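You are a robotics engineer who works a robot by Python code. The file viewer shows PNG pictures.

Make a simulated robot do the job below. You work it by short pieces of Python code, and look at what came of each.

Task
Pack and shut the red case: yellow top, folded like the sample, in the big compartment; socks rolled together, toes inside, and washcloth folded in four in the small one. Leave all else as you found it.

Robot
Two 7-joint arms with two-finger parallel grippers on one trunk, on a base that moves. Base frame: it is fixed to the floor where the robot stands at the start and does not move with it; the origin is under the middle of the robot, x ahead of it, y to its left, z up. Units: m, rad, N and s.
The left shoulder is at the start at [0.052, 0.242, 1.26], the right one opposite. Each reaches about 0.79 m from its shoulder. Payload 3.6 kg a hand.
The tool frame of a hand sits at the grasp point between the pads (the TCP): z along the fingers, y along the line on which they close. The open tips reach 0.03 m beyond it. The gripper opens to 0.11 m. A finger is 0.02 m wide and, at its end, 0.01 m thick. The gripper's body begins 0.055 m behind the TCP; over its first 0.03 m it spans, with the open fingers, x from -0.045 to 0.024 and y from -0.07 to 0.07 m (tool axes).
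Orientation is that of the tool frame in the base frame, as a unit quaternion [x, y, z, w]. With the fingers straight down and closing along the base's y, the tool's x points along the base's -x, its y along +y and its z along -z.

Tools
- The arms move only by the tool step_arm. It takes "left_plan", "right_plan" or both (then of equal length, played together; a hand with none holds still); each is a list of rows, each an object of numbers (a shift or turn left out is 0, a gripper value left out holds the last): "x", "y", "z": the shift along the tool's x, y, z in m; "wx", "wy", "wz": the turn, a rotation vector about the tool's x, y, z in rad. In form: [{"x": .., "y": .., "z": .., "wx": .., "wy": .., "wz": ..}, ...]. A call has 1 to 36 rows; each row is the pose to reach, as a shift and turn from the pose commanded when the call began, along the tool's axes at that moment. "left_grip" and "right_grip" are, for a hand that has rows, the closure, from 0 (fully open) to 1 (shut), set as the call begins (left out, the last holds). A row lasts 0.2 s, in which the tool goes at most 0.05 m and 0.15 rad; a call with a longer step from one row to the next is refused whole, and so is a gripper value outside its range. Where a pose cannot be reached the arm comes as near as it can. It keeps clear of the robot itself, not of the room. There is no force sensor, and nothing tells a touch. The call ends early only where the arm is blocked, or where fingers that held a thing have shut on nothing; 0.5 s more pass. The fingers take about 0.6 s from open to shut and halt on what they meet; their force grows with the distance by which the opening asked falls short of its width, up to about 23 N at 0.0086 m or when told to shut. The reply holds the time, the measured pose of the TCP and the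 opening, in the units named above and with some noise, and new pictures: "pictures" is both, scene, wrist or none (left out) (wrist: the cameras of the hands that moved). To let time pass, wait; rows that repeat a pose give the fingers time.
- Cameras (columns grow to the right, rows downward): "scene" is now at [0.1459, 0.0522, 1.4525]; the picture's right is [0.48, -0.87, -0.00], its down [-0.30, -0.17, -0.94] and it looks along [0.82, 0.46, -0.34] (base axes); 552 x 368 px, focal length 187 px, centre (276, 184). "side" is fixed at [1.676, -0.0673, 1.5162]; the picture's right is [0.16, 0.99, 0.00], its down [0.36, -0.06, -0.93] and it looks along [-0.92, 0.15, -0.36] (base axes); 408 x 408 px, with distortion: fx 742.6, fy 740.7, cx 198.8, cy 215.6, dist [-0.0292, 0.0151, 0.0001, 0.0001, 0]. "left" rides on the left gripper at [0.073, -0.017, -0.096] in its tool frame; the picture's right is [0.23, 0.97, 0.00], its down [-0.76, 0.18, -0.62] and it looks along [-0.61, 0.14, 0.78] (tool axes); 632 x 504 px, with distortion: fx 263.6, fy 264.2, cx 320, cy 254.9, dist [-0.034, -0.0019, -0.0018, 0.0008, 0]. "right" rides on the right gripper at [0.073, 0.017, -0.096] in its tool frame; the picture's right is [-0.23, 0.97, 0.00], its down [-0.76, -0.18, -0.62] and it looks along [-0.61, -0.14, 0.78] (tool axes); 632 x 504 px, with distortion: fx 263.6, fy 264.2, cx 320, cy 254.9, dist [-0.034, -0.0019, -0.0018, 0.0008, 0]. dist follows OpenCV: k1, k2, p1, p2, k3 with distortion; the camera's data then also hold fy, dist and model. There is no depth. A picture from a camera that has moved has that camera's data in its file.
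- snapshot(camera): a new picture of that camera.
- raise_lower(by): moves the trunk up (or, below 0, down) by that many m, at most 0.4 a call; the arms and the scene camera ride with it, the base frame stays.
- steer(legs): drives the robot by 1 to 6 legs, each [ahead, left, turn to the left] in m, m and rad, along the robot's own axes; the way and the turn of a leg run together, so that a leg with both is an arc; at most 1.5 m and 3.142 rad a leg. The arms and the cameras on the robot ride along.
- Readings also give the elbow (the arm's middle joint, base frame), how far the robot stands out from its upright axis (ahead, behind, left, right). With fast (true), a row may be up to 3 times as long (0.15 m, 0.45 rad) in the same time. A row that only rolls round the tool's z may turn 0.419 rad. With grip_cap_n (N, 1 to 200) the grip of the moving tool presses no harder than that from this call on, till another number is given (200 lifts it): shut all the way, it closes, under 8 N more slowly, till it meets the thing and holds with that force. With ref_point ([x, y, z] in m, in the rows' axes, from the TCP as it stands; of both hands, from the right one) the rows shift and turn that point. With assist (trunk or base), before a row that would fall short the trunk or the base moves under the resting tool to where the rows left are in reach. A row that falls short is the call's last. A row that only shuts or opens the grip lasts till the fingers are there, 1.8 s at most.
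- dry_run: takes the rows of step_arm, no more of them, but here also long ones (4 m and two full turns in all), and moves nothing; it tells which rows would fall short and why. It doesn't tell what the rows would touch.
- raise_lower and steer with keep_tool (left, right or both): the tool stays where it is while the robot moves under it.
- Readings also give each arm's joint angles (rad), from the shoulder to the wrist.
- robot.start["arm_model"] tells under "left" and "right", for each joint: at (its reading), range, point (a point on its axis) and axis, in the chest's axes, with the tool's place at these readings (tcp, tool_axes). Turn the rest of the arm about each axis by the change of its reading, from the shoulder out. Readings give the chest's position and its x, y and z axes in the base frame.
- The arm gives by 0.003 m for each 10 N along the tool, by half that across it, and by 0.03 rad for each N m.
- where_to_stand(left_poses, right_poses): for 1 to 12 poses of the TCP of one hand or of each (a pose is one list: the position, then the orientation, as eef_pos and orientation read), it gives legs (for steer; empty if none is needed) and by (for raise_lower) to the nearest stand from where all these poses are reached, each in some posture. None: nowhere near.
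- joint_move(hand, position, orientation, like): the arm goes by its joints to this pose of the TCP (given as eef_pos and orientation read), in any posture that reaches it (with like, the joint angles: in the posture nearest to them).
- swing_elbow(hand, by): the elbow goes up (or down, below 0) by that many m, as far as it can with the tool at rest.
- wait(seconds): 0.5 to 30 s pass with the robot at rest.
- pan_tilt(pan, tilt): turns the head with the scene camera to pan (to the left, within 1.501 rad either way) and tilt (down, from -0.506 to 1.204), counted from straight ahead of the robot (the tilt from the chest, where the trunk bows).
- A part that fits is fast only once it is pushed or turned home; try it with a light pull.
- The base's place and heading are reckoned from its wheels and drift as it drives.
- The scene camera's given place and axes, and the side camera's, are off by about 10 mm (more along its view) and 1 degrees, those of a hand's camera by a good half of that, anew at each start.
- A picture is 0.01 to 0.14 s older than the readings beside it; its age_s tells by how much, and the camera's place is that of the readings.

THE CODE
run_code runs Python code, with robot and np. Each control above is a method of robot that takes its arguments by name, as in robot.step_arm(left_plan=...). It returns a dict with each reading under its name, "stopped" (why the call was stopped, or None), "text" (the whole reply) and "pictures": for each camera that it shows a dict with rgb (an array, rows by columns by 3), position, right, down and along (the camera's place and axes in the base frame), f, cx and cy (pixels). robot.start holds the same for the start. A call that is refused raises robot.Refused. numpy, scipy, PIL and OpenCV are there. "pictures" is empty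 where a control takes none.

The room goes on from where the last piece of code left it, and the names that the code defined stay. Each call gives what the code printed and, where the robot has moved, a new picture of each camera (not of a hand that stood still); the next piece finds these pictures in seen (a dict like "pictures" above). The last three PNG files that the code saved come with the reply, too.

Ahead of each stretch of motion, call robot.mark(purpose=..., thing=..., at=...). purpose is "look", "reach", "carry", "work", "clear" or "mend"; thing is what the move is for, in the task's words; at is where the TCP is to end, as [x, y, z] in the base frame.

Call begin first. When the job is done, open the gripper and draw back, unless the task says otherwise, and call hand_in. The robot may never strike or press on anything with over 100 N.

Request:
begin()

```text
The code runs in /workdir/runs/start0.
t: 0.0
left_eef_pos: [0.4256, 0.2905, 1.2021]
left_orientation: [-0.002, 1.0, 0.002, -0.001]
left_opening: 0.11
left_joint angles: [1.977, 1.016, -1.541, 1.888, 2.648, -2.267, 1.728]
left_elbow: [0.2309, 0.4919, 1.3199]
right_eef_pos: [0.4001, -0.0986, 1.2324]
right_orientation: [-0.001, 1.0, -0.001, -0.003]
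right_opening: 0.11
right_joint angles: [2.108, 0.517, -1.585, 1.84, -1.824, 2.053, -2.492]
right_elbow: [0.309, -0.371, 1.3828]
trunk travel left (down, up): [-0.375, 0.388]
robot x, y, heading: [0.0001, -0.001, -0.002]
stands out: [0.48, 0.27, 0.56, 0.43]
chest position: [0.0326, 0.0002, 1.2614]
chest axes: [[0.996, 0.0, -0.0893], [0.0, 1.0, -0.0001], [0.0893, 0.0001, 0.996]]
head pan, tilt: [0.506, 0.349]
at 0 s; pictures: scene, right, left, side
```

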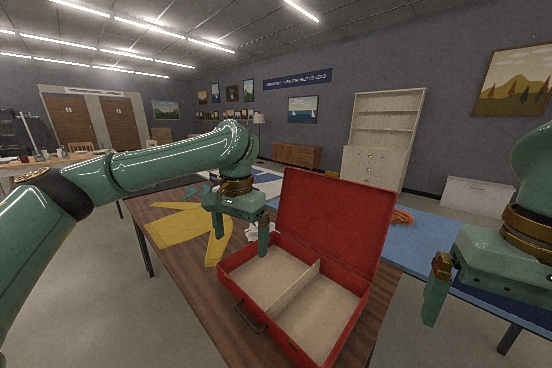

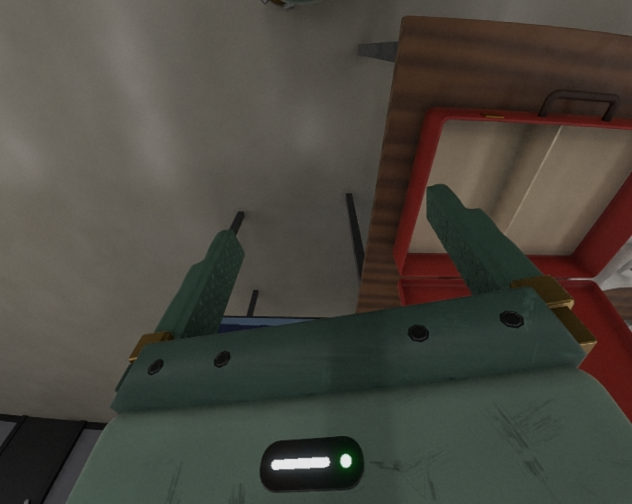

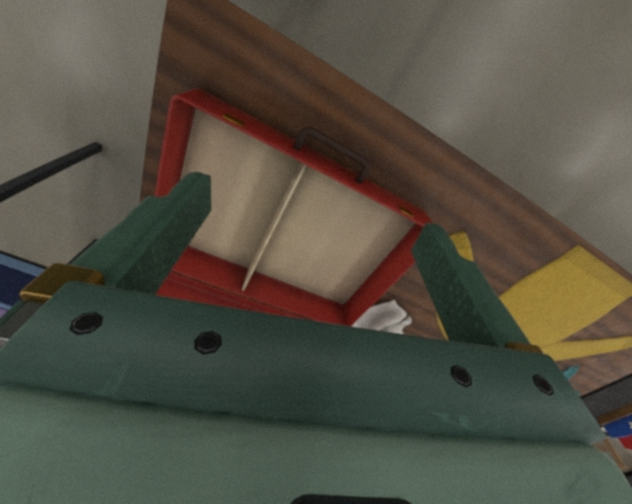

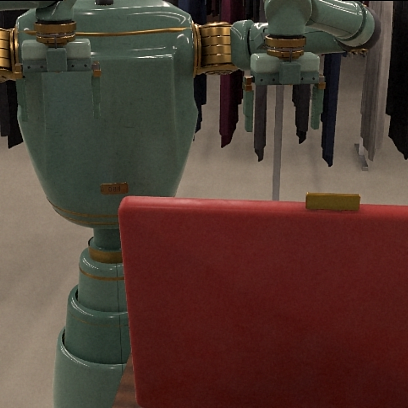

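```python
import numpy as np, cv2
from PIL import Image
s=robot.start
for k,v in s.items():
    if k not in('pictures','text'): print(k,v)
for k,v in s['pictures'].items():
    print(k,{a:b for a,b in v.items() if a!='rgb'})
def save(rgb,name,scale=2,box=None):
    if box is not None:
        rgb=rgb[box[1]:box[3],box[0]:box[2]]
    im=cv2.resize(np.ascontiguousarray(rgb),None,fx=scale,fy=scale,interpolation=cv2.INTER_CUBIC)
    Image.fromarray(im).save(name)
save(s['pictures']['scene']['rgb'],'a.png',5,(100,140,330,320))
save(s['pictures']['scene']['rgb'],'b.png',2.5)
print([m for m in dir(robot) if not m.startswith('_')])
```

```text
stopped None
t 0.0
left_eef_pos [0.4256, 0.2905, 1.2021]
left_orientation [-0.002, 1.0, 0.002, -0.001]
left_opening 0.11
left_joint angles [1.977, 1.016, -1.541, 1.888, 2.648, -2.267, 1.728]
left_elbow [0.2309, 0.4919, 1.3199]
right_eef_pos [0.4001, -0.0986, 1.2324]
right_orientation [-0.001, 1.0, -0.001, -0.003]
right_opening 0.11
right_joint angles [2.108, 0.517, -1.585, 1.84, -1.824, 2.053, -2.492]
right_elbow [0.309, -0.371, 1.3828]
trunk travel left (down, up) [-0.375, 0.388]
robot x, y, heading [0.0001, -0.001, -0.002]
stands out [0.48, 0.27, 0.56, 0.43]
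chest position [0.0326, 0.0002, 1.2614]
chest axes [[0.996, 0.0, -0.0893], [0.0, 1.0, -0.0001], [0.0893, 0.0001, 0.996]]
head pan, tilt [0.506, 0.349]
arm_model {'left': {'at': [1.97781, 1.01631, -1.54147, 1.88897, 2.64749, -2.26736, 1.72857], 'range': [[-1.15192, 2.96706], [-0.40143, 2.56563], [-2.56563, 2.56563], [0.03491, 2.51327], [-2.86234, 2.86234], [-2.86234, 2.86234], [-3.00197, 3.00197]], 'point': [[0.0194, 0.1736, 0.0002], [0.0194, 0.2416, 0.0002], [0.0646, 0.3212, 0.0198], [0.1926, 0.4915, 0.076], [0.2664, 0.4397, 0.1109], [0.3797, 0.2897, 0.1658], [0.3845, 0.2899, 0.111]], 'axis': [[0.0, -1.0, -0.0001], [-0.3963, -0.0001, 0.9181], [-0.4834, -0.8502, -0.2087], [0.419, -0.0153, -0.9078], [-0.5789, 0.7658, -0.2801], [-0.8962, 0.1307, 0.4239], [-0.0874, -0.0032, 0.9962]], 'slides': [False, False, False, False, False, False, False], 'tcp': [0.3963, 0.2903, -0.0235], 'tool_axes': [[-0.9962, -0.0043, -0.0874], [-0.0046, 1.0, 0.0028], [0.0874, 0.0032, -0.9962]]}, 'right': {'at': [2.10801, 0.51697, -1.58441, 1.8394, -1.82457, 2.05198, -2.49303], 'range': [[-1.15192, 2.96706], [-0.40143, 2.56563], [-2.56563, 2.56563], [0.03491, 2.51327], [-2.86234, 2.86234], [-2.86234, 2.86234], [-3.00197, 3.00197]], 'point': [[0.0194, -0.1738, 0.0002], [0.0194, -0.2418, 0.0002], [0.0893, -0.2881, 0.0419], [0.2649, -0.3707, 0.1461], [0.3093, -0.2886, 0.1711], [0.352, -0.0987, 0.1936], [0.3566, -0.0988, 0.1388]], 'axis': [[0.0, -1.0, -0.0001], [0.5122, 0.0001, -0.8589], [0.7466, -0.4943, 0.4452], [-0.5064, 0.0117, 0.8622], [0.2178, 0.9692, 0.1147], [-0.4803, 0.6883, -0.5436], [0.0848, -0.0011, -0.9964]], 'slides': [False, False, False, False, False, False, False], 'tcp': [0.3681, -0.0989, 0.0043], 'tool_axes': [[-0.9964, -0.0024, -0.0848], [-0.0023, 1.0, -0.0013], [0.0848, -0.0011, -0.9964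]]}}
scene {'position': array([0.1459, 0.0522, 1.4525]), 'right': array([ 4.845e-01, -8.748e-01, -1.000e-04]), 'down': array([-0.2993, -0.1656, -0.9397]), 'along': array([ 0.822 ,  0.4553, -0.342 ]), 'f': 186.8, 'cx': 276.0, 'cy': 184.0, 'age_s': 0.017}
right {'position': array([ 0.3276, -0.0809,  1.3285]), 'right': array([ 0.2243,  0.9745, -0.0044]), 'down': array([ 0.7651, -0.1733,  0.6201]), 'along': array([ 0.6035, -0.1424, -0.7845]), 'f': 263.6, 'cx': 320.0, 'cy': 254.9, 'fy': 264.2, 'dist': array([-0.034 , -0.0019, -0.0018,  0.0008,  0.    ]), 'model': 'radial', 'age_s': 0.042}
left {'position': array([0.3541, 0.2727, 1.2978]), 'right': array([-0.232 ,  0.9728,  0.0016]), 'down': array([0.7622, 0.1807, 0.6216]), 'along': array([ 0.6043,  0.1454, -0.7834]), 'f': 263.6, 'cx': 320.0, 'cy': 254.9, 'fy': 264.2, 'dist': array([-0.034 , -0.0019, -0.0018,  0.0008,  0.    ]), 'model': 'radial', 'age_s': 0.045}
side {'position': array([ 1.676 , -0.0673,  1.5162]), 'right': array([0.1609, 0.987 , 0.    ]), 'down': array([ 0.3571, -0.0582, -0.9322]), 'along': array([-0.9201,  0.15  , -0.3618]), 'f': 742.6, 'cx': 198.8, 'cy': 215.6, 'fy': 740.7, 'dist': array([-0.0292,  0.0151,  0.0001,  0.0001,  0.    ]), 'model': 'radial', 'age_s': 0.024}
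['Refused', 'start']
at 0 s; pictures: a.png, b.png
```

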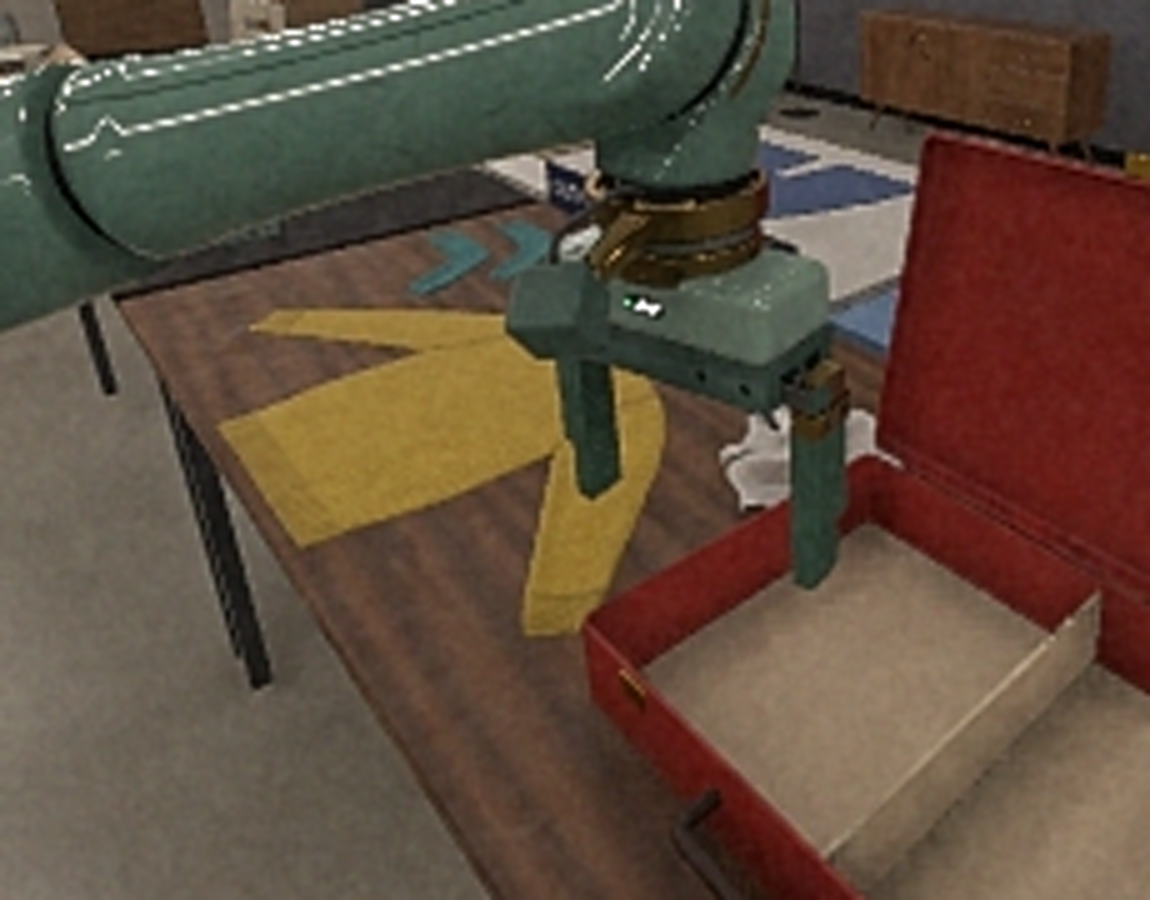

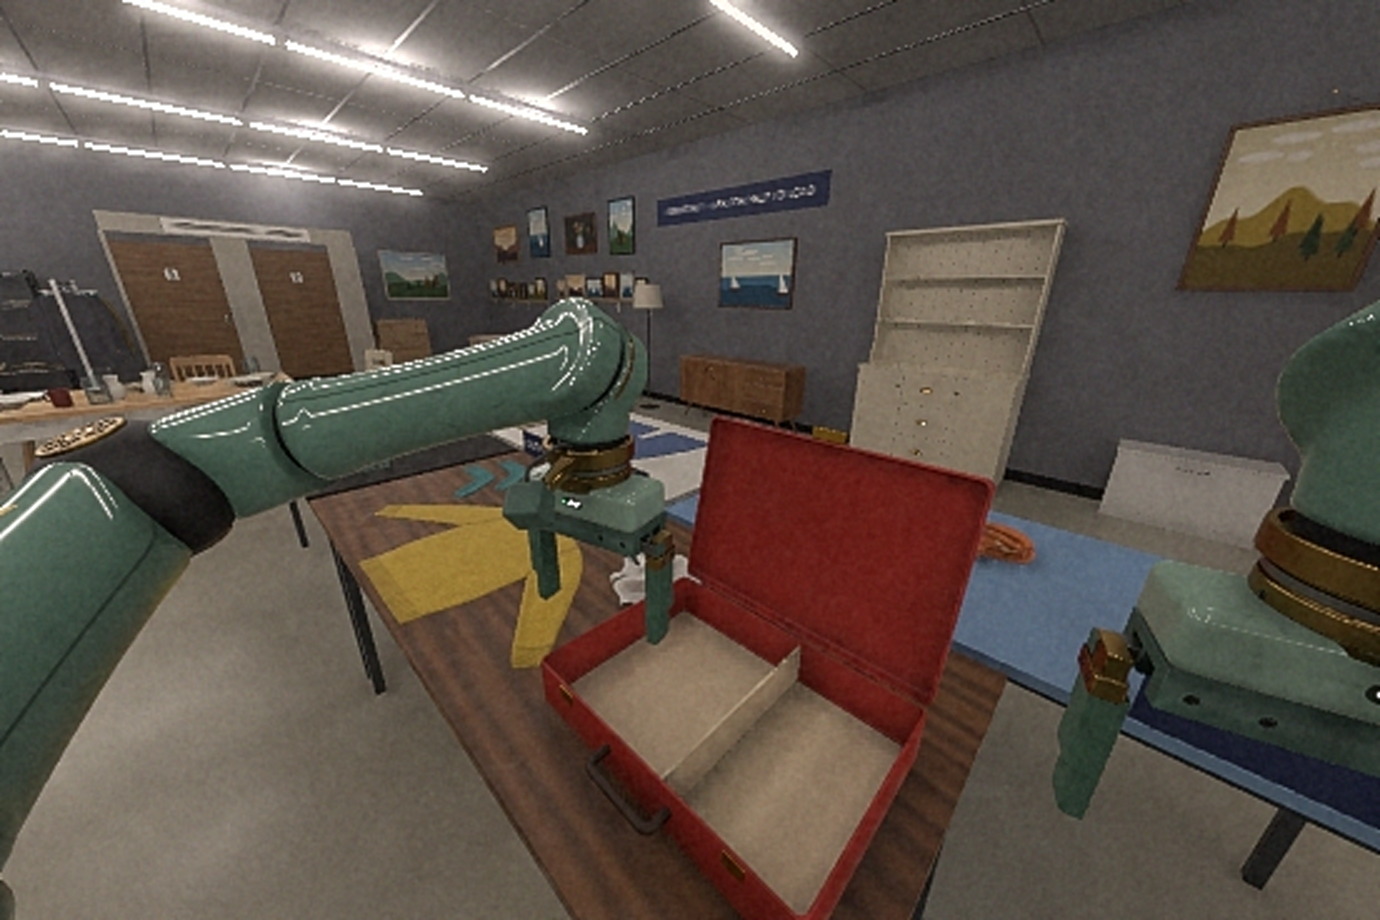

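```python
from scipy.spatial.transform import Rotation as Rot, Slerp
def Kmat(c):
    return np.array([[c['f'],0,c['cx']],[0,c.get('fy',c['f']),c['cy']],[0,0,1.]])
def Rm(c): return np.array([c['right'],c['down'],c['along']],float)
def ray(c,u,v):
    d=c.get('dist',None)
    p=np.array([[[u,v]]],float)
    q=cv2.undistortPoints(p,Kmat(c),None if d is None else np.array(d,float))[0,0]
    r=Rm(c).T@np.array([q[0],q[1],1.]); return r/np.linalg.norm(r)
def onz(c,u,v,z):
    r=ray(c,u,v); p=np.array(c['position']); return p+r*(z-p[2])/r[2]
def proj(c,P):
    P=np.asarray(P,float); sh=P.shape[:-1]
    X=(P.reshape(-1,3)-np.array(c['position']))@Rm(c).T
    x=X[:,0]/X[:,2]; y=X[:,1]/X[:,2]
    d=c.get('dist',None); r2=x*x+y*y
    if d is not None:
        k1,k2,p1,p2,k3=d; k=1+k1*r2+k2*r2**2+k3*r2**3
        x,y=x*k+2*p1*x*y+p2*(r2+2*x*x), y*k+p1*(r2+2*y*y)+2*p2*x*y
    o=np.stack([c['f']*x+c['cx'],c.get('fy',c['f'])*y+c['cy']],-1)
    o[(X[:,2]<=0.01)|(r2>4.5)]=-1e4
    return o.reshape(sh+(2,))
def tri(obs):
    A=np.zeros((3,3));b=np.zeros(3)
    for c,u,v in obs:
        r=ray(c,u,v);M=np.eye(3)-np.outer(r,r);A+=M;b+=M@np.array(c['position'])
    P=np.linalg.solve(A,b)
    return P,[np.round(proj(c,P)-[u,v],1) for c,u,v in obs]
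def snap(cam,n=6):
    cs=[robot.snapshot(camera=cam)['pictures'][cam] for i in range(n)]
    c=dict(cs[-1]); c['rgb']=np.mean([k['rgb'].astype(float) for k in cs],0).round().astype(np.uint8)
    for k in('position','right','down','along'): c[k]=np.mean([q[k] for q in cs],0)
    return c
S0={k:snap(k) for k in('scene','left','right','side')}
def crop(c,name,box=None,scale=4,step=10,gam=1.0):
    rgb=c['rgb'] if isinstance(c,dict) else c
    if box is None: box=(0,0,rgb.shape[1],rgb.shape[0])
    im=cv2.resize(np.ascontiguousarray(rgb[box[1]:box[3],box[0]:box[2]]),None,fx=scale,fy=scale,interpolation=cv2.INTER_CUBIC)
    if gam!=1: im=(255*(im/255.)**gam).astype(np.uint8)
    for u in range((box[0]//step+1)*step,box[2],step):
        x=int((u-box[0]+.5)*scale); cv2.line(im,(x,0),(x,8),(0,255,255),1)
        if u%(2*step)==0: cv2.putText(im,str(u),(x-12,20),0,0.4,(0,255,255),1)
    for v in range((box[1]//step+1)*step,box[3],step):
        y=int((v-box[1]+.5)*scale); cv2.line(im,(0,y),(8,y),(0,255,255),1)
        if v%(2*step)==0: cv2.putText(im,str(v),(10,y+4),0,0.4,(0,255,255),1)
    Image.fromarray(im).save(name)
crop(S0['left'],'a.png',(120,0,632,400),2.5,gam=.8)
crop(S0['right'],'b.png',(330,0,632,340),3,gam=.8)
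crop(S0['scene'],'c.png',(110,150,430,368),4,gam=.8)
```

```text
at 0 s; pictures: a.png, b.png, c.png
```

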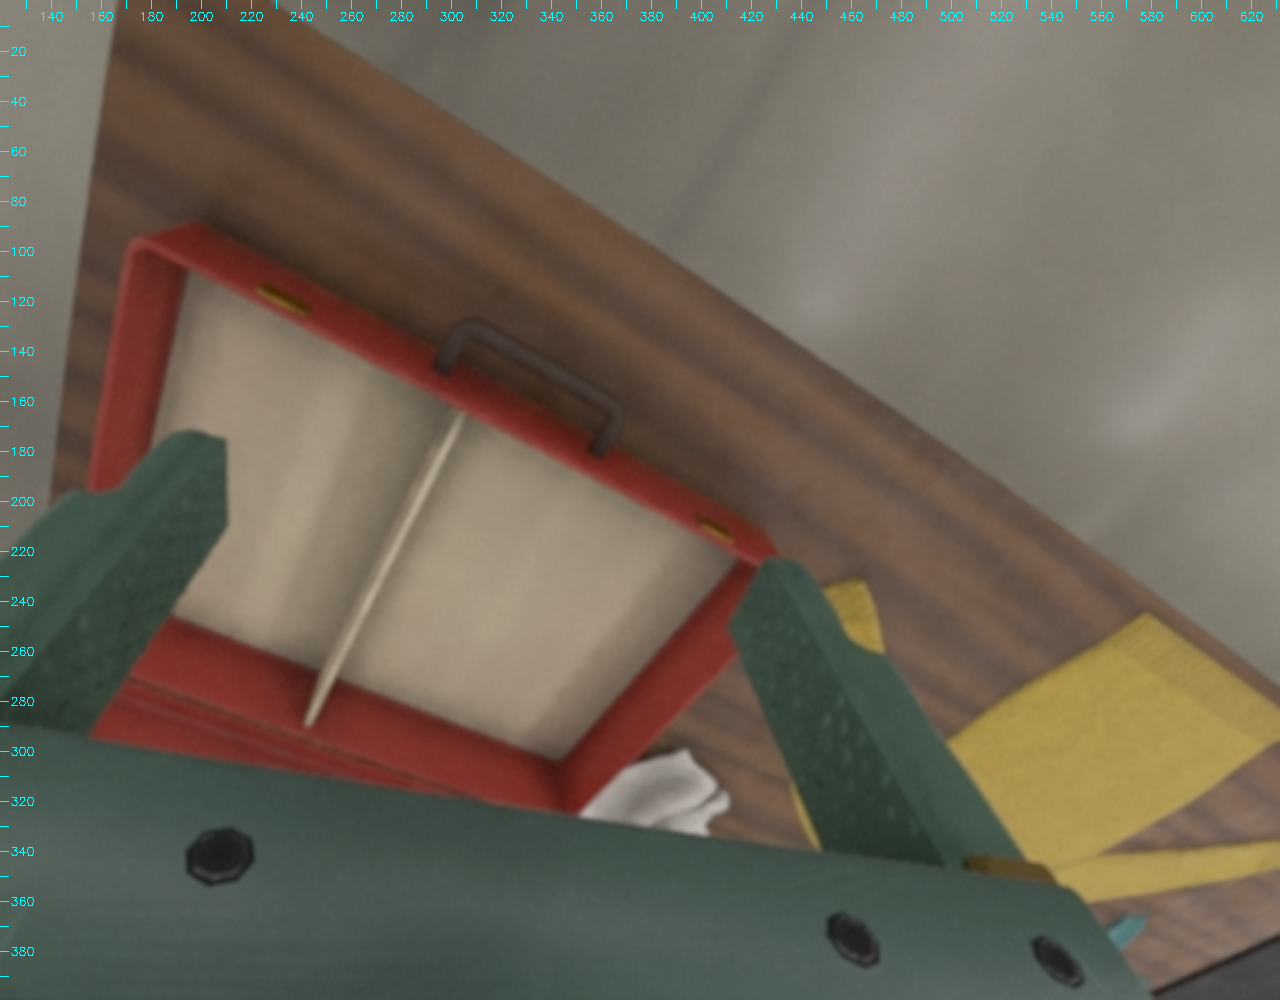

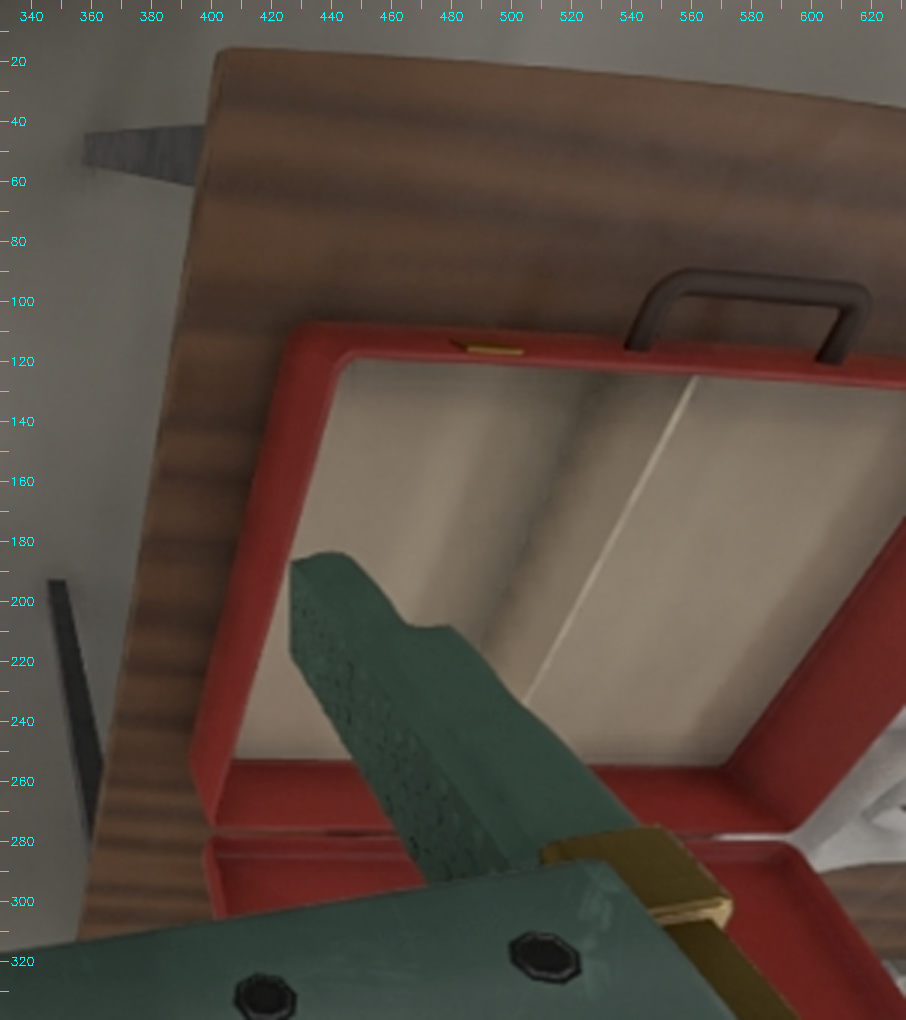

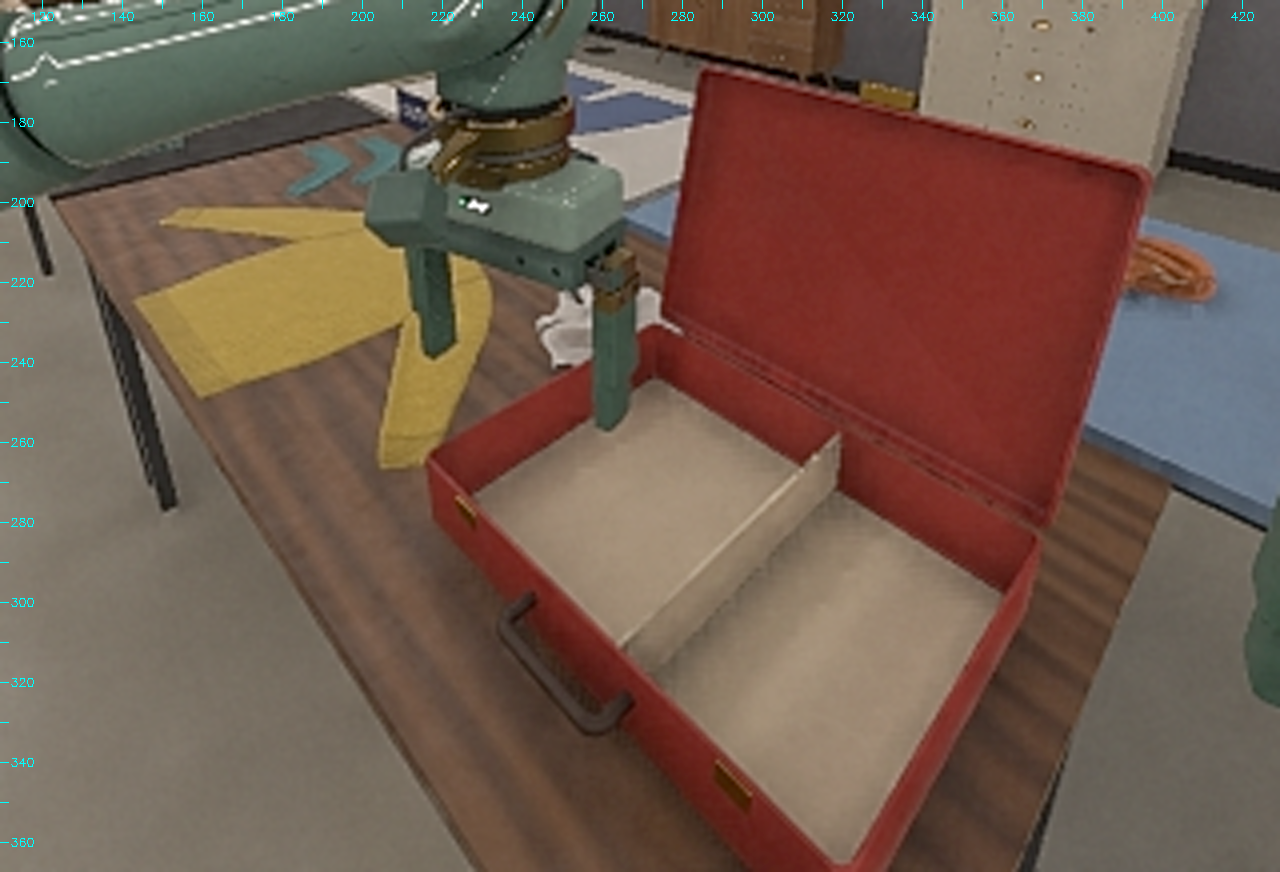

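```python
np.set_printoptions(precision=4,suppress=True)
L=lambda x,y:(S0['left'],120+x/2.5-.5,y/2.5-.5)
R=lambda x,y:(S0['right'],330+x/3-.5,y/3-.5)
C=lambda x,y:(S0['scene'],110+x/4-.5,150+y/4-.5)
for n,o in {'inner floor far-left':[L(560,760),R(727,766),C(657,378)],
 'latch R':[L(283,300),R(495,350),C(733,787)],
 'latch L':[L(716,530),C(466,511)],
 'div front':[L(466,411),R(697,377),C(622,647)],
 'div back':[L(308,727),C(840,433)],
 'floor far right':[R(228,760),C(1001,595)],
 'hem R':[L(1148,613),C(203,398)],
 'cuff R':[L(861,579),C(380,467)],
 'rim front right':[L(138,245),R(345,352),C(850,868)],
 'rim back right':[R(208,826),C(1040,537)],
 'rim back left':[R(795,830),C(655,326)],
 }.items():
    print(n,*tri(o))
```

```text
inner floor far-left [0.8826 0.4698 0.8009] [array([ 0.9, -2.3]), array([0.5, 0.4]), array([ 0.7, -0.8])]
latch R [0.4636 0.169  0.8651] [array([ 2.6, -1.5]), array([-1. , -4.2]), array([ 2. , -3.6])]
latch L [0.5483 0.4916 0.8595] [array([ 3.3, -2. ]), array([ 1.8, -0.6])]
div front [0.5064 0.2884 0.861 ] [array([ 1.6, -1.1]), array([-0.3, -1.4]), array([ 1.2, -1.3])]
div back [0.8132 0.2033 0.8766] [array([ 0.6, -2.2]), array([ 0.4, -1.1])]
floor far right [0.7436 0.0278 0.8249] [array([-1.5, -3.3]), array([-0.2, -2.7])]
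hem R [0.5856 1.0417 0.7483] [array([-0. , -0.1]), array([-0., -0.])]
cuff R [0.6164 0.7111 0.7521] [array([ 2.7, -0.6]), array([1.2, 0.1])]
rim front right [0.4501 0.0875 0.8734] [array([ 1.6, -2. ]), array([-0.9, -1.3]), array([ 0.9, -2.5])]
rim back right [0.7787 0.0034 0.8667] [array([-0.5, -1.3]), array([-0.1, -1. ])]
rim back left [0.9048 0.4894 0.8611] [array([-0.3, -0.7]), array([ 0.1, -0.3])]
at 0 s; pictures: none, as the robot has not moved
```

```python
def ortho(c,z,xr,yr,res=0.002,T=None,gam=1.0,grid=0.1):
    # up = +x, left=+y ; T maps frame coords -> base
    xs=np.arange(xr[1],xr[0],-res); ys=np.arange(yr[1],yr[0],-res)
    X,Y=np.meshgrid(xs,ys,indexing='ij')
    P=np.stack([X,Y,np.full_like(X,z)],-1)
    if T is not None: P=T(P)
    uv=proj(c,P).astype(np.float32)
    im=cv2.remap(np.ascontiguousarray(c['rgb']),uv[...,0],uv[...,1],cv2.INTER_CUBIC)
    if gam!=1: im=(255*(im/255.)**gam).astype(np.uint8)
    if grid:
        ov=im.copy()
        for x in np.arange(np.ceil(xr[0]/grid)*grid,xr[1],grid):
            r=int(round((xr[1]-x)/res)); cv2.line(ov,(0,r),(im.shape[1],r),(0,255,255),1)
        for y in np.arange(np.ceil(yr[0]/grid)*grid,yr[1],grid):
            q=int(round((yr[1]-y)/res)); cv2.line(ov,(q,0),(q,im.shape[0]),(0,255,255),1)
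        im=cv2.addWeighted(ov,.22,im,.78,0)
        for x in np.arange(np.ceil(xr[0]/grid)*grid,xr[1],grid):
            r=int(round((xr[1]-x)/res)); cv2.putText(im,'%.2f'%x,(2,r-2),0,.4,(0,255,255),1)
        for y in np.arange(np.ceil(yr[0]/grid)*grid,yr[1],grid):
            q=int(round((yr[1]-y)/res)); cv2.putText(im,'%.2f'%y,(q+2,12),0,.4,(0,255,255),1)
    return im
def put(im,name): Image.fromarray(im).save(name)
put(ortho(S0['scene'],0.765,(0.1,2.0),(-0.3,2.7),0.0025,gam=.8),'a.png')
put(ortho(S0['left'],0.765,(0.1,2.0),(-0.3,2.7),0.0025,gam=.8),'b.png')
for z in(0.75,0.77,0.79):
  print(z,'corner NR',onz(*R(222,48),z),'edge',onz(*R(905,106),z),'FR',onz(*C(1172,487),z),'NL',onz(*C(52,199),z),'edge',onz(*C(478,870),z),'edgeL',onz(*L(285,0),z),onz(*L(1279,690),z))
```

```text
0.75 corner NR [0.3117 0.062  0.75  ] edge [0.4114 0.4655 0.75  ] FR [ 1.0547 -0.1407  0.75  ] NL [0.8162 1.9998 0.75  ] edge [0.3723 0.3377 0.75  ] edgeL [0.3228 0.1293 0.75  ] [0.6398 1.308  0.75  ]
0.77 corner NR [0.3122 0.0571 0.77  ] edge [0.4085 0.4466 0.77  ] FR [ 1.0288 -0.1352  0.77  ] NL [0.7971 1.9444 0.77  ] edge [0.3658 0.3296 0.77  ] edgeL [0.324  0.1346 0.77  ] [0.6293 1.2702 0.77  ]
0.79 corner NR [0.3128 0.0522 0.79  ] edge [0.4056 0.4277 0.79  ] FR [ 1.0029 -0.1297  0.79  ] NL [0.778  1.8889 0.79  ] edge [0.3594 0.3215 0.79  ] edgeL [0.3251 0.1398 0.79  ] [0.6189 1.2324 0.79  ]
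at 0 s; pictures: a.png, b.png
```

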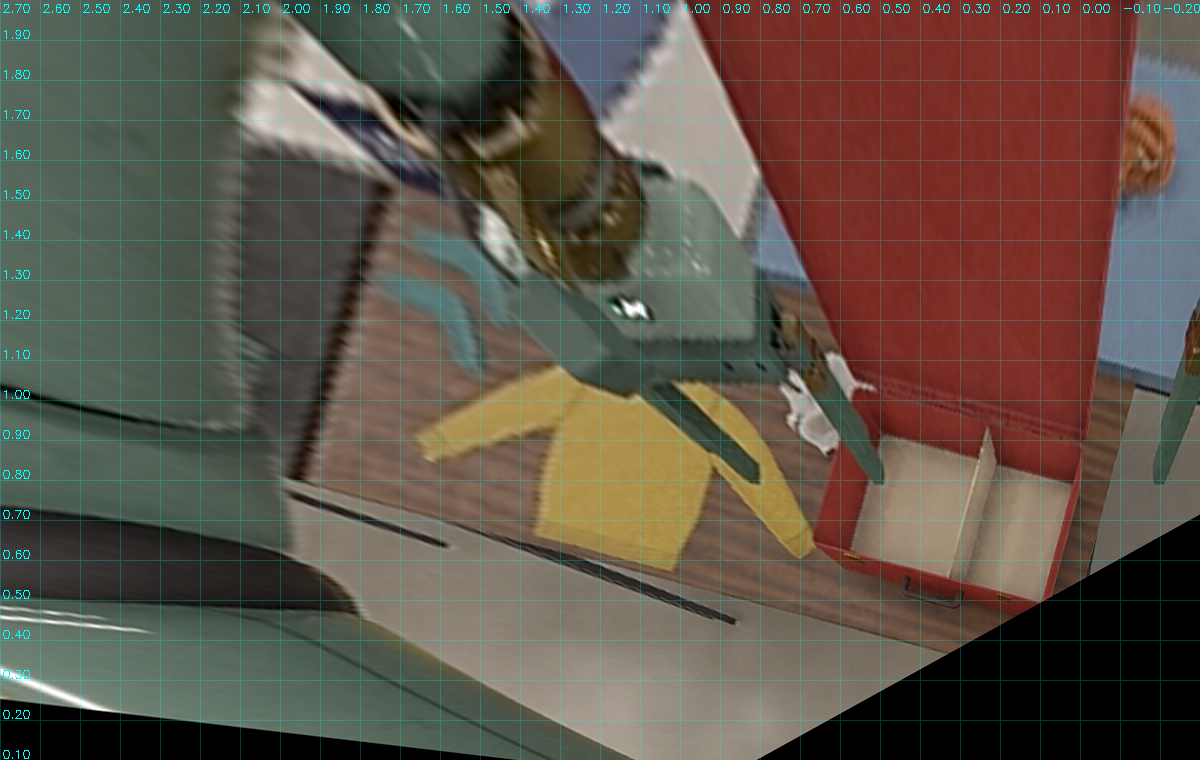

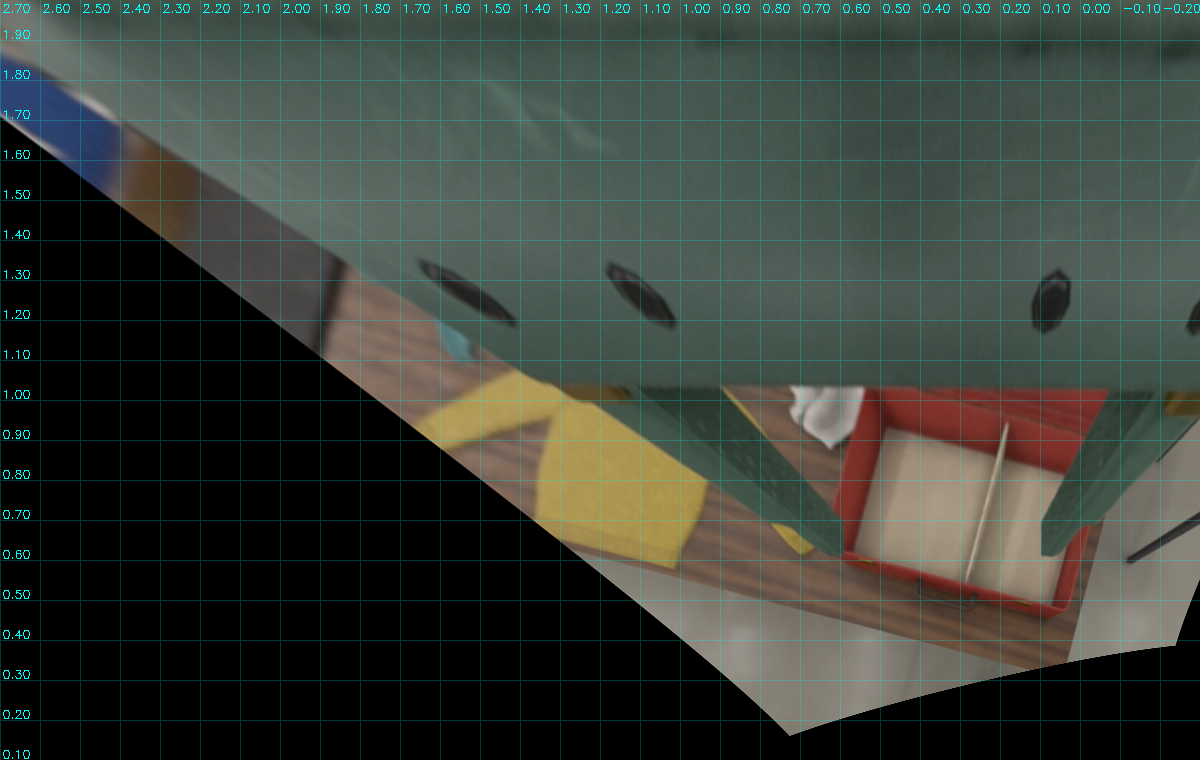

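```python
print('leg NR foot',onz(*R(85,133),0),onz(*R(83,165),0))
print('leg FR foot',onz(*R(57,580),0))
print('leg NL foot',onz(*C(170,510),0),onz(*C(150,490),0))
for z in(0,0.1,0.2): print('base',onz(S0['right'],290,8,z),onz(S0['right'],265,3,z),onz(S0['right'],315,3,z))
crop(S0['right'],'a.png',(200,0,450,100),5,gam=.7)
crop(S0['scene'],'b.png',(110,160,290,260),7,gam=.8)
```

```text
leg NR foot [0.3408 0.0644 0.    ] [0.375  0.0567 0.    ]
leg FR foot [ 0.9669 -0.0755  0.    ]
leg NL foot [0.7762 1.7626 0.    ] [0.7872 1.869  0.    ]
base [ 0.1746 -0.1683  0.    ] [ 0.1386 -0.2553  0.    ] [ 0.1821 -0.0733  0.    ]
base [ 0.1861 -0.1617  0.1   ] [ 0.1529 -0.2421  0.1   ] [ 0.1931 -0.0739  0.1   ]
base [ 0.1976 -0.1551  0.2   ] [ 0.1671 -0.229   0.2   ] [ 0.204  -0.0744  0.2   ]
at 0 s; pictures: a.png, b.png
```

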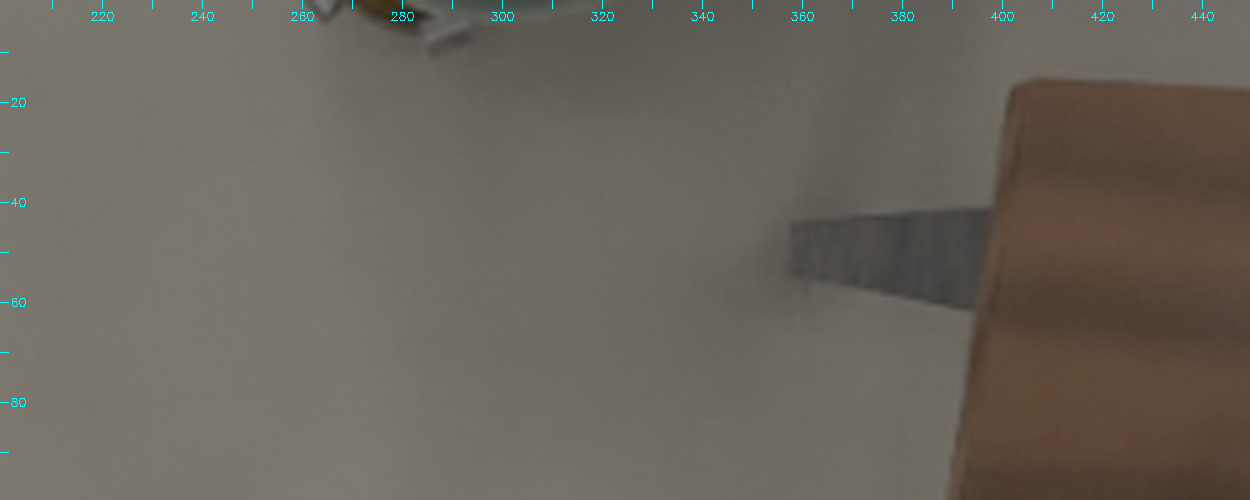

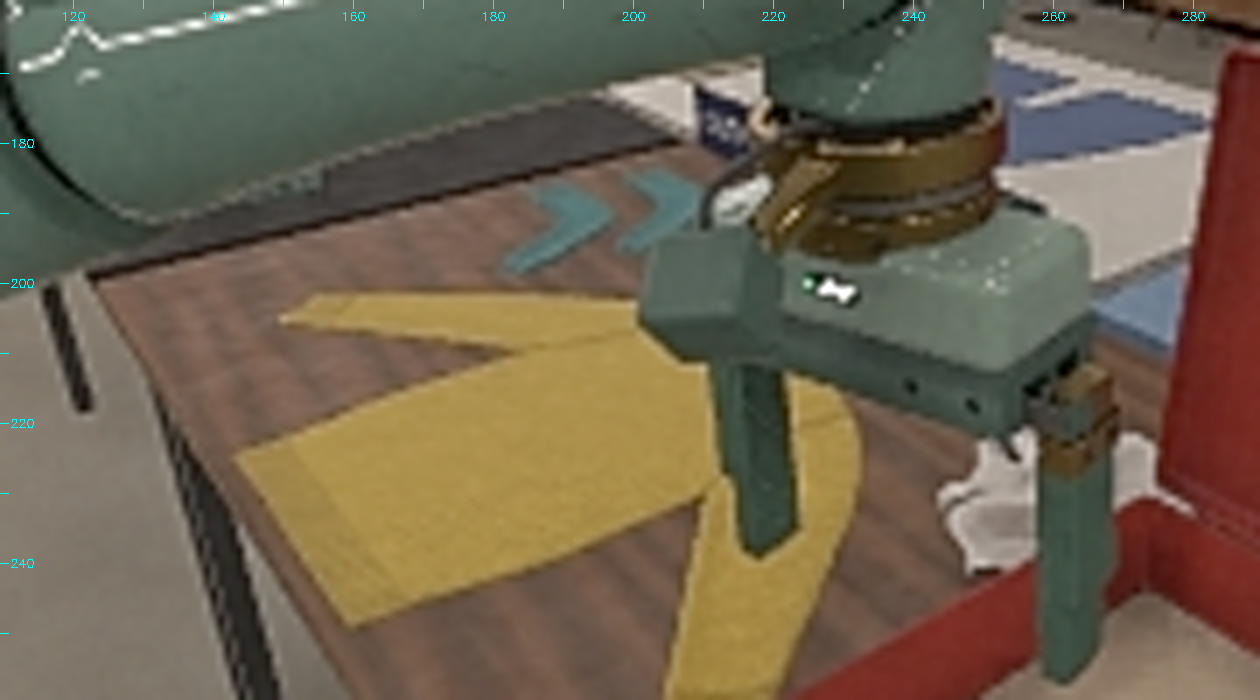

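```python
def leg_to(cur,tgt):
    x,y,h=cur; dx,dy=tgt[0]-x,tgt[1]-y; th=tgt[2]-h
    d=np.array([np.cos(h)*dx+np.sin(h)*dy,-np.sin(h)*dx+np.cos(h)*dy])
    if abs(th)<1e-4: return [float(d[0]),float(d[1]),float(th)]
    M=np.array([[np.sin(th),-(1-np.cos(th))],[1-np.cos(th),np.sin(th)]])/th
    a=np.linalg.solve(M,d); return [float(a[0]),float(a[1]),float(th)]
ST=dict(robot.start)
def upd(r,show=True):
    for k,v in r.items():
        if k not in('pictures','text'): ST[k]=v
    if show: print(r['text'])
    return r
lg=leg_to(ST['robot x, y, heading'],(0.29,1.27,-0.251)); print(lg)
robot.mark(purpose='reach',thing='yellow top',at=[0.77,1.45,1.2])
r=upd(robot.steer(legs=[lg]))
S1a=r['pictures']['scene']
robot.mark(purpose='look',thing='yellow top and sample',at=ST['left_eef_pos'])
r=upd(robot.pan_tilt(pan=0.0,tilt=0.85),False)
S1={k:snap(k) for k in('scene','left','right')}
crop(S1['scene'],'a.png',None,2.6,20,gam=.85)
crop(S1a,'b.png',None,2.6,20,gam=.85)
```

```text
[0.12755981287511362, 1.3007765357781378, -0.249]
t: 7.8
left_eef_pos: [0.7881, 1.4493, 1.2024]
left_orientation: [0.126, 0.992, 0.002, -0.001]
left_opening: 0.11
left_joint angles: [1.977, 1.016, -1.541, 1.888, 2.648, -2.267, 1.728]
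left_elbow: [0.6519, 1.694, 1.32]
right_eef_pos: [0.6643, 1.0799, 1.2322]
right_orientation: [0.128, 0.992, 0.0, -0.003]
right_opening: 0.11
right_joint angles: [2.108, 0.515, -1.585, 1.838, -1.824, 2.053, -2.494]
right_elbow: [0.5081, 0.8411, 1.3832]
trunk travel left (down, up): [-0.375, 0.388]
robot x, y, heading: [0.3039, 1.2791, -0.261]
stands out: [0.48, 0.29, 0.56, 0.43]
chest position: [0.3338, 1.2691, 1.2612]
chest axes: [[0.963, -0.2543, -0.089], [0.2553, 0.9669, 0.0003], [0.086, -0.023, 0.996]]
head pan, tilt: [0.506, 0.349]
at 9 s; pictures: scene, right, left, side, a.png, b.png
```

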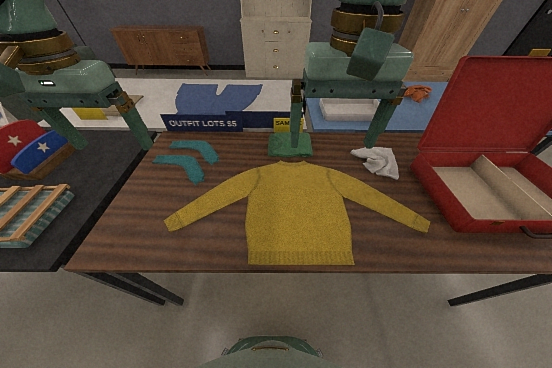

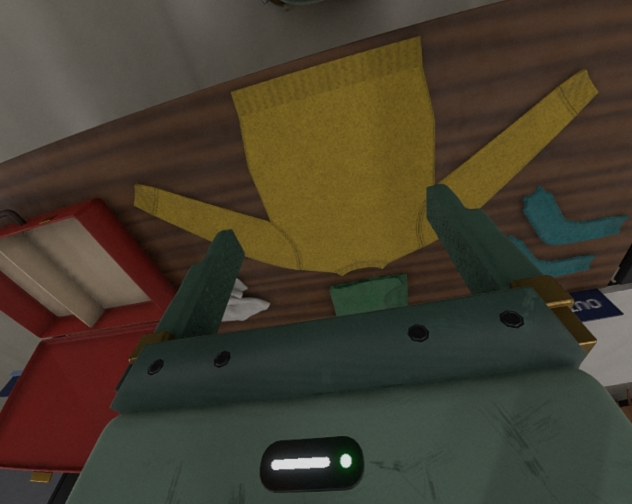

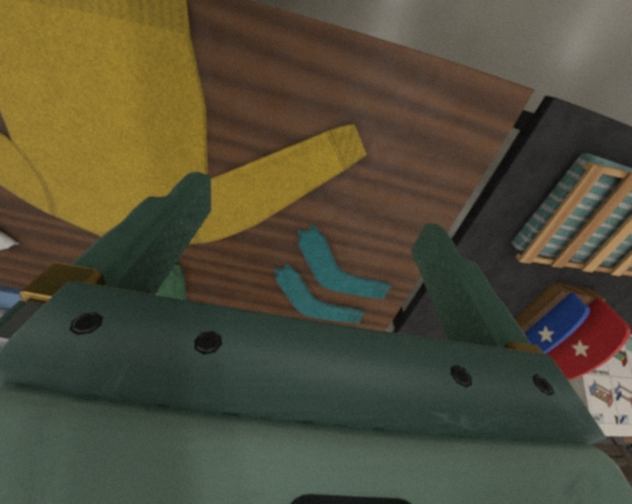

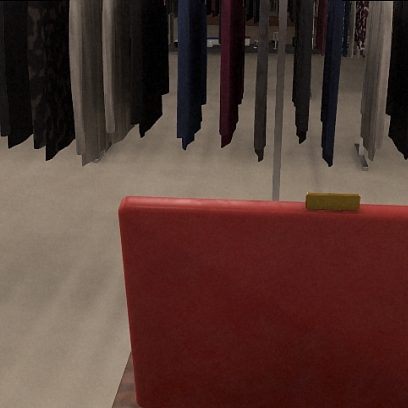

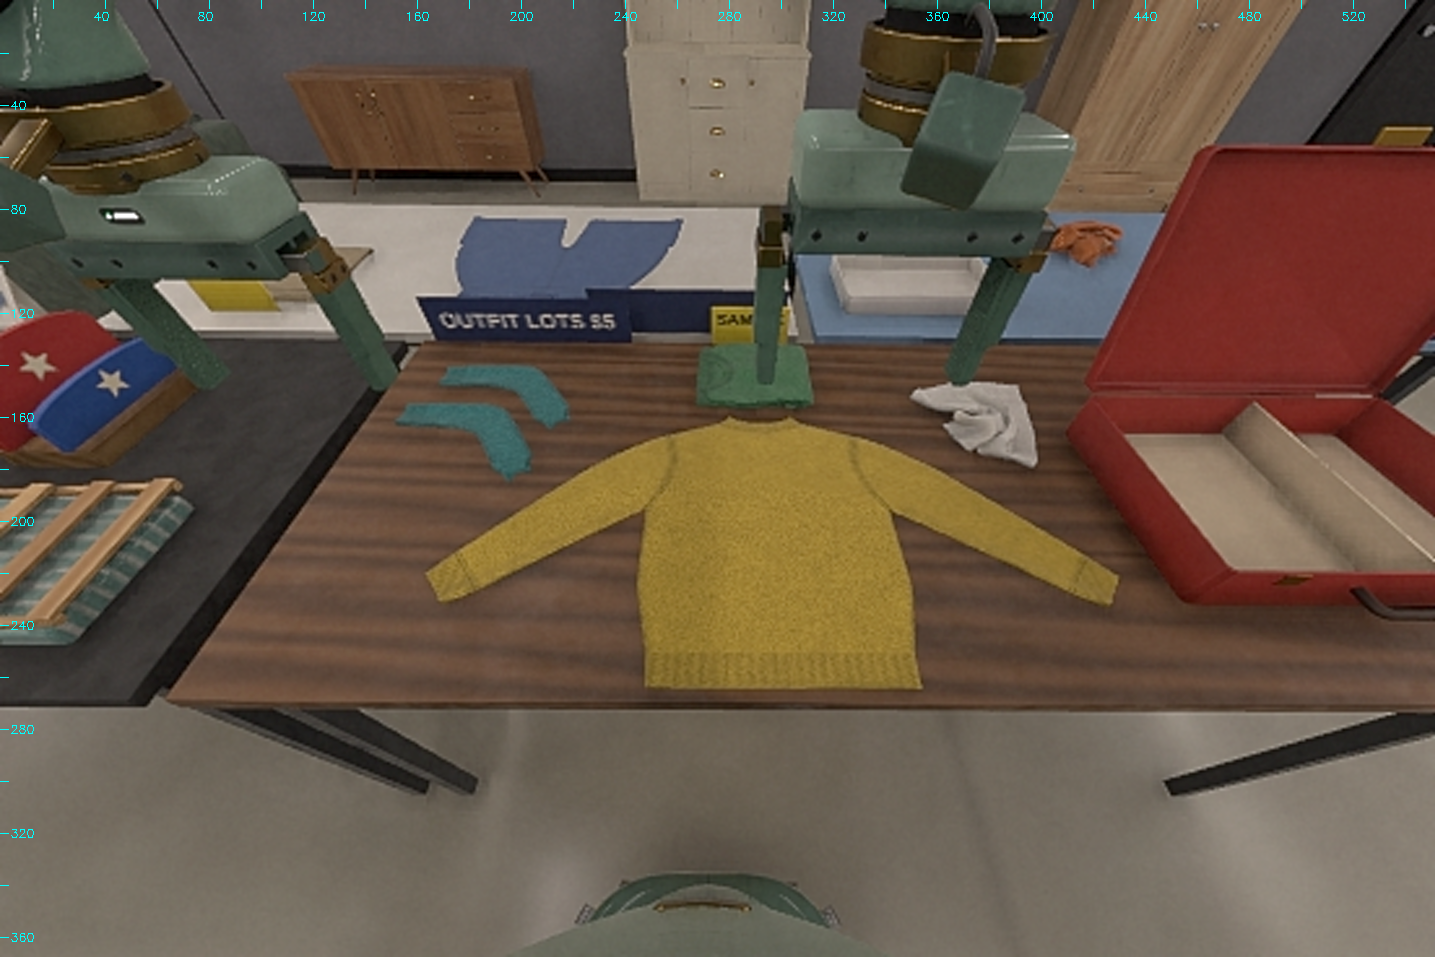

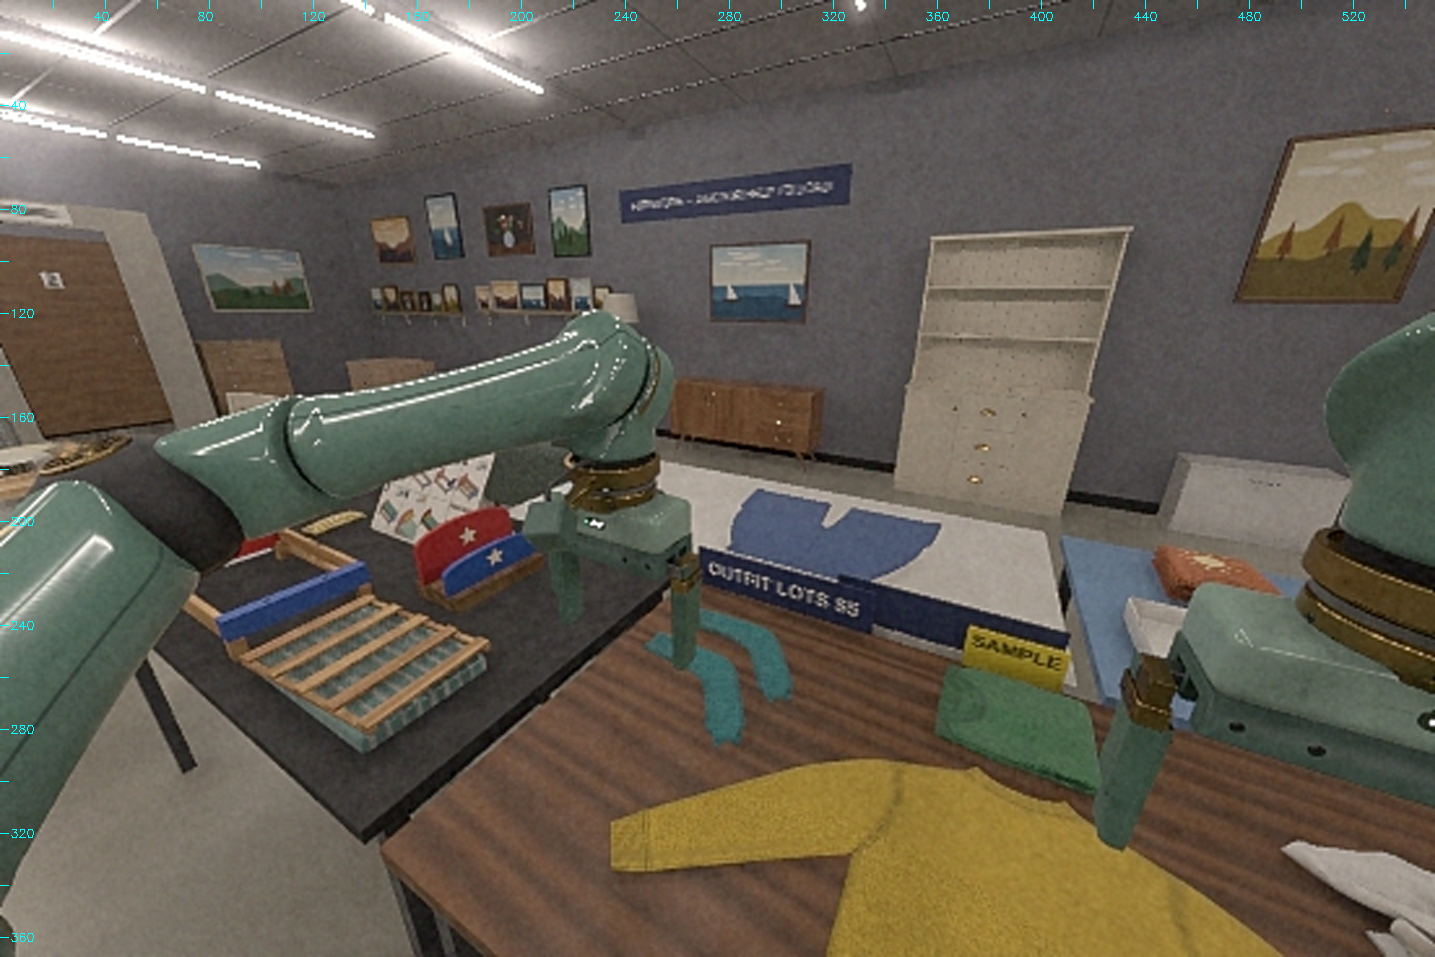

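```python
r=upd(robot.snapshot(camera='scene'))
W0=np.array([0.3039,1.2791,0]); WH=-0.257
RW=Rot.from_euler('z',WH).as_matrix()
def w2b(P): return np.asarray(P,float)@RW.T+W0
def b2w(P): return (np.asarray(P,float)-W0)@RW
crop(S1['scene'],'a.png',(255,110,325,170),16,10,gam=.8)
crop(S1['right'],'b.png',(315,250,425,330),10,10,gam=.7)
crop(S1a,'c.png',(350,230,440,315),12,10,gam=.8)
```

```text
taken
at 9 s; pictures: a.png, b.png, c.png
```

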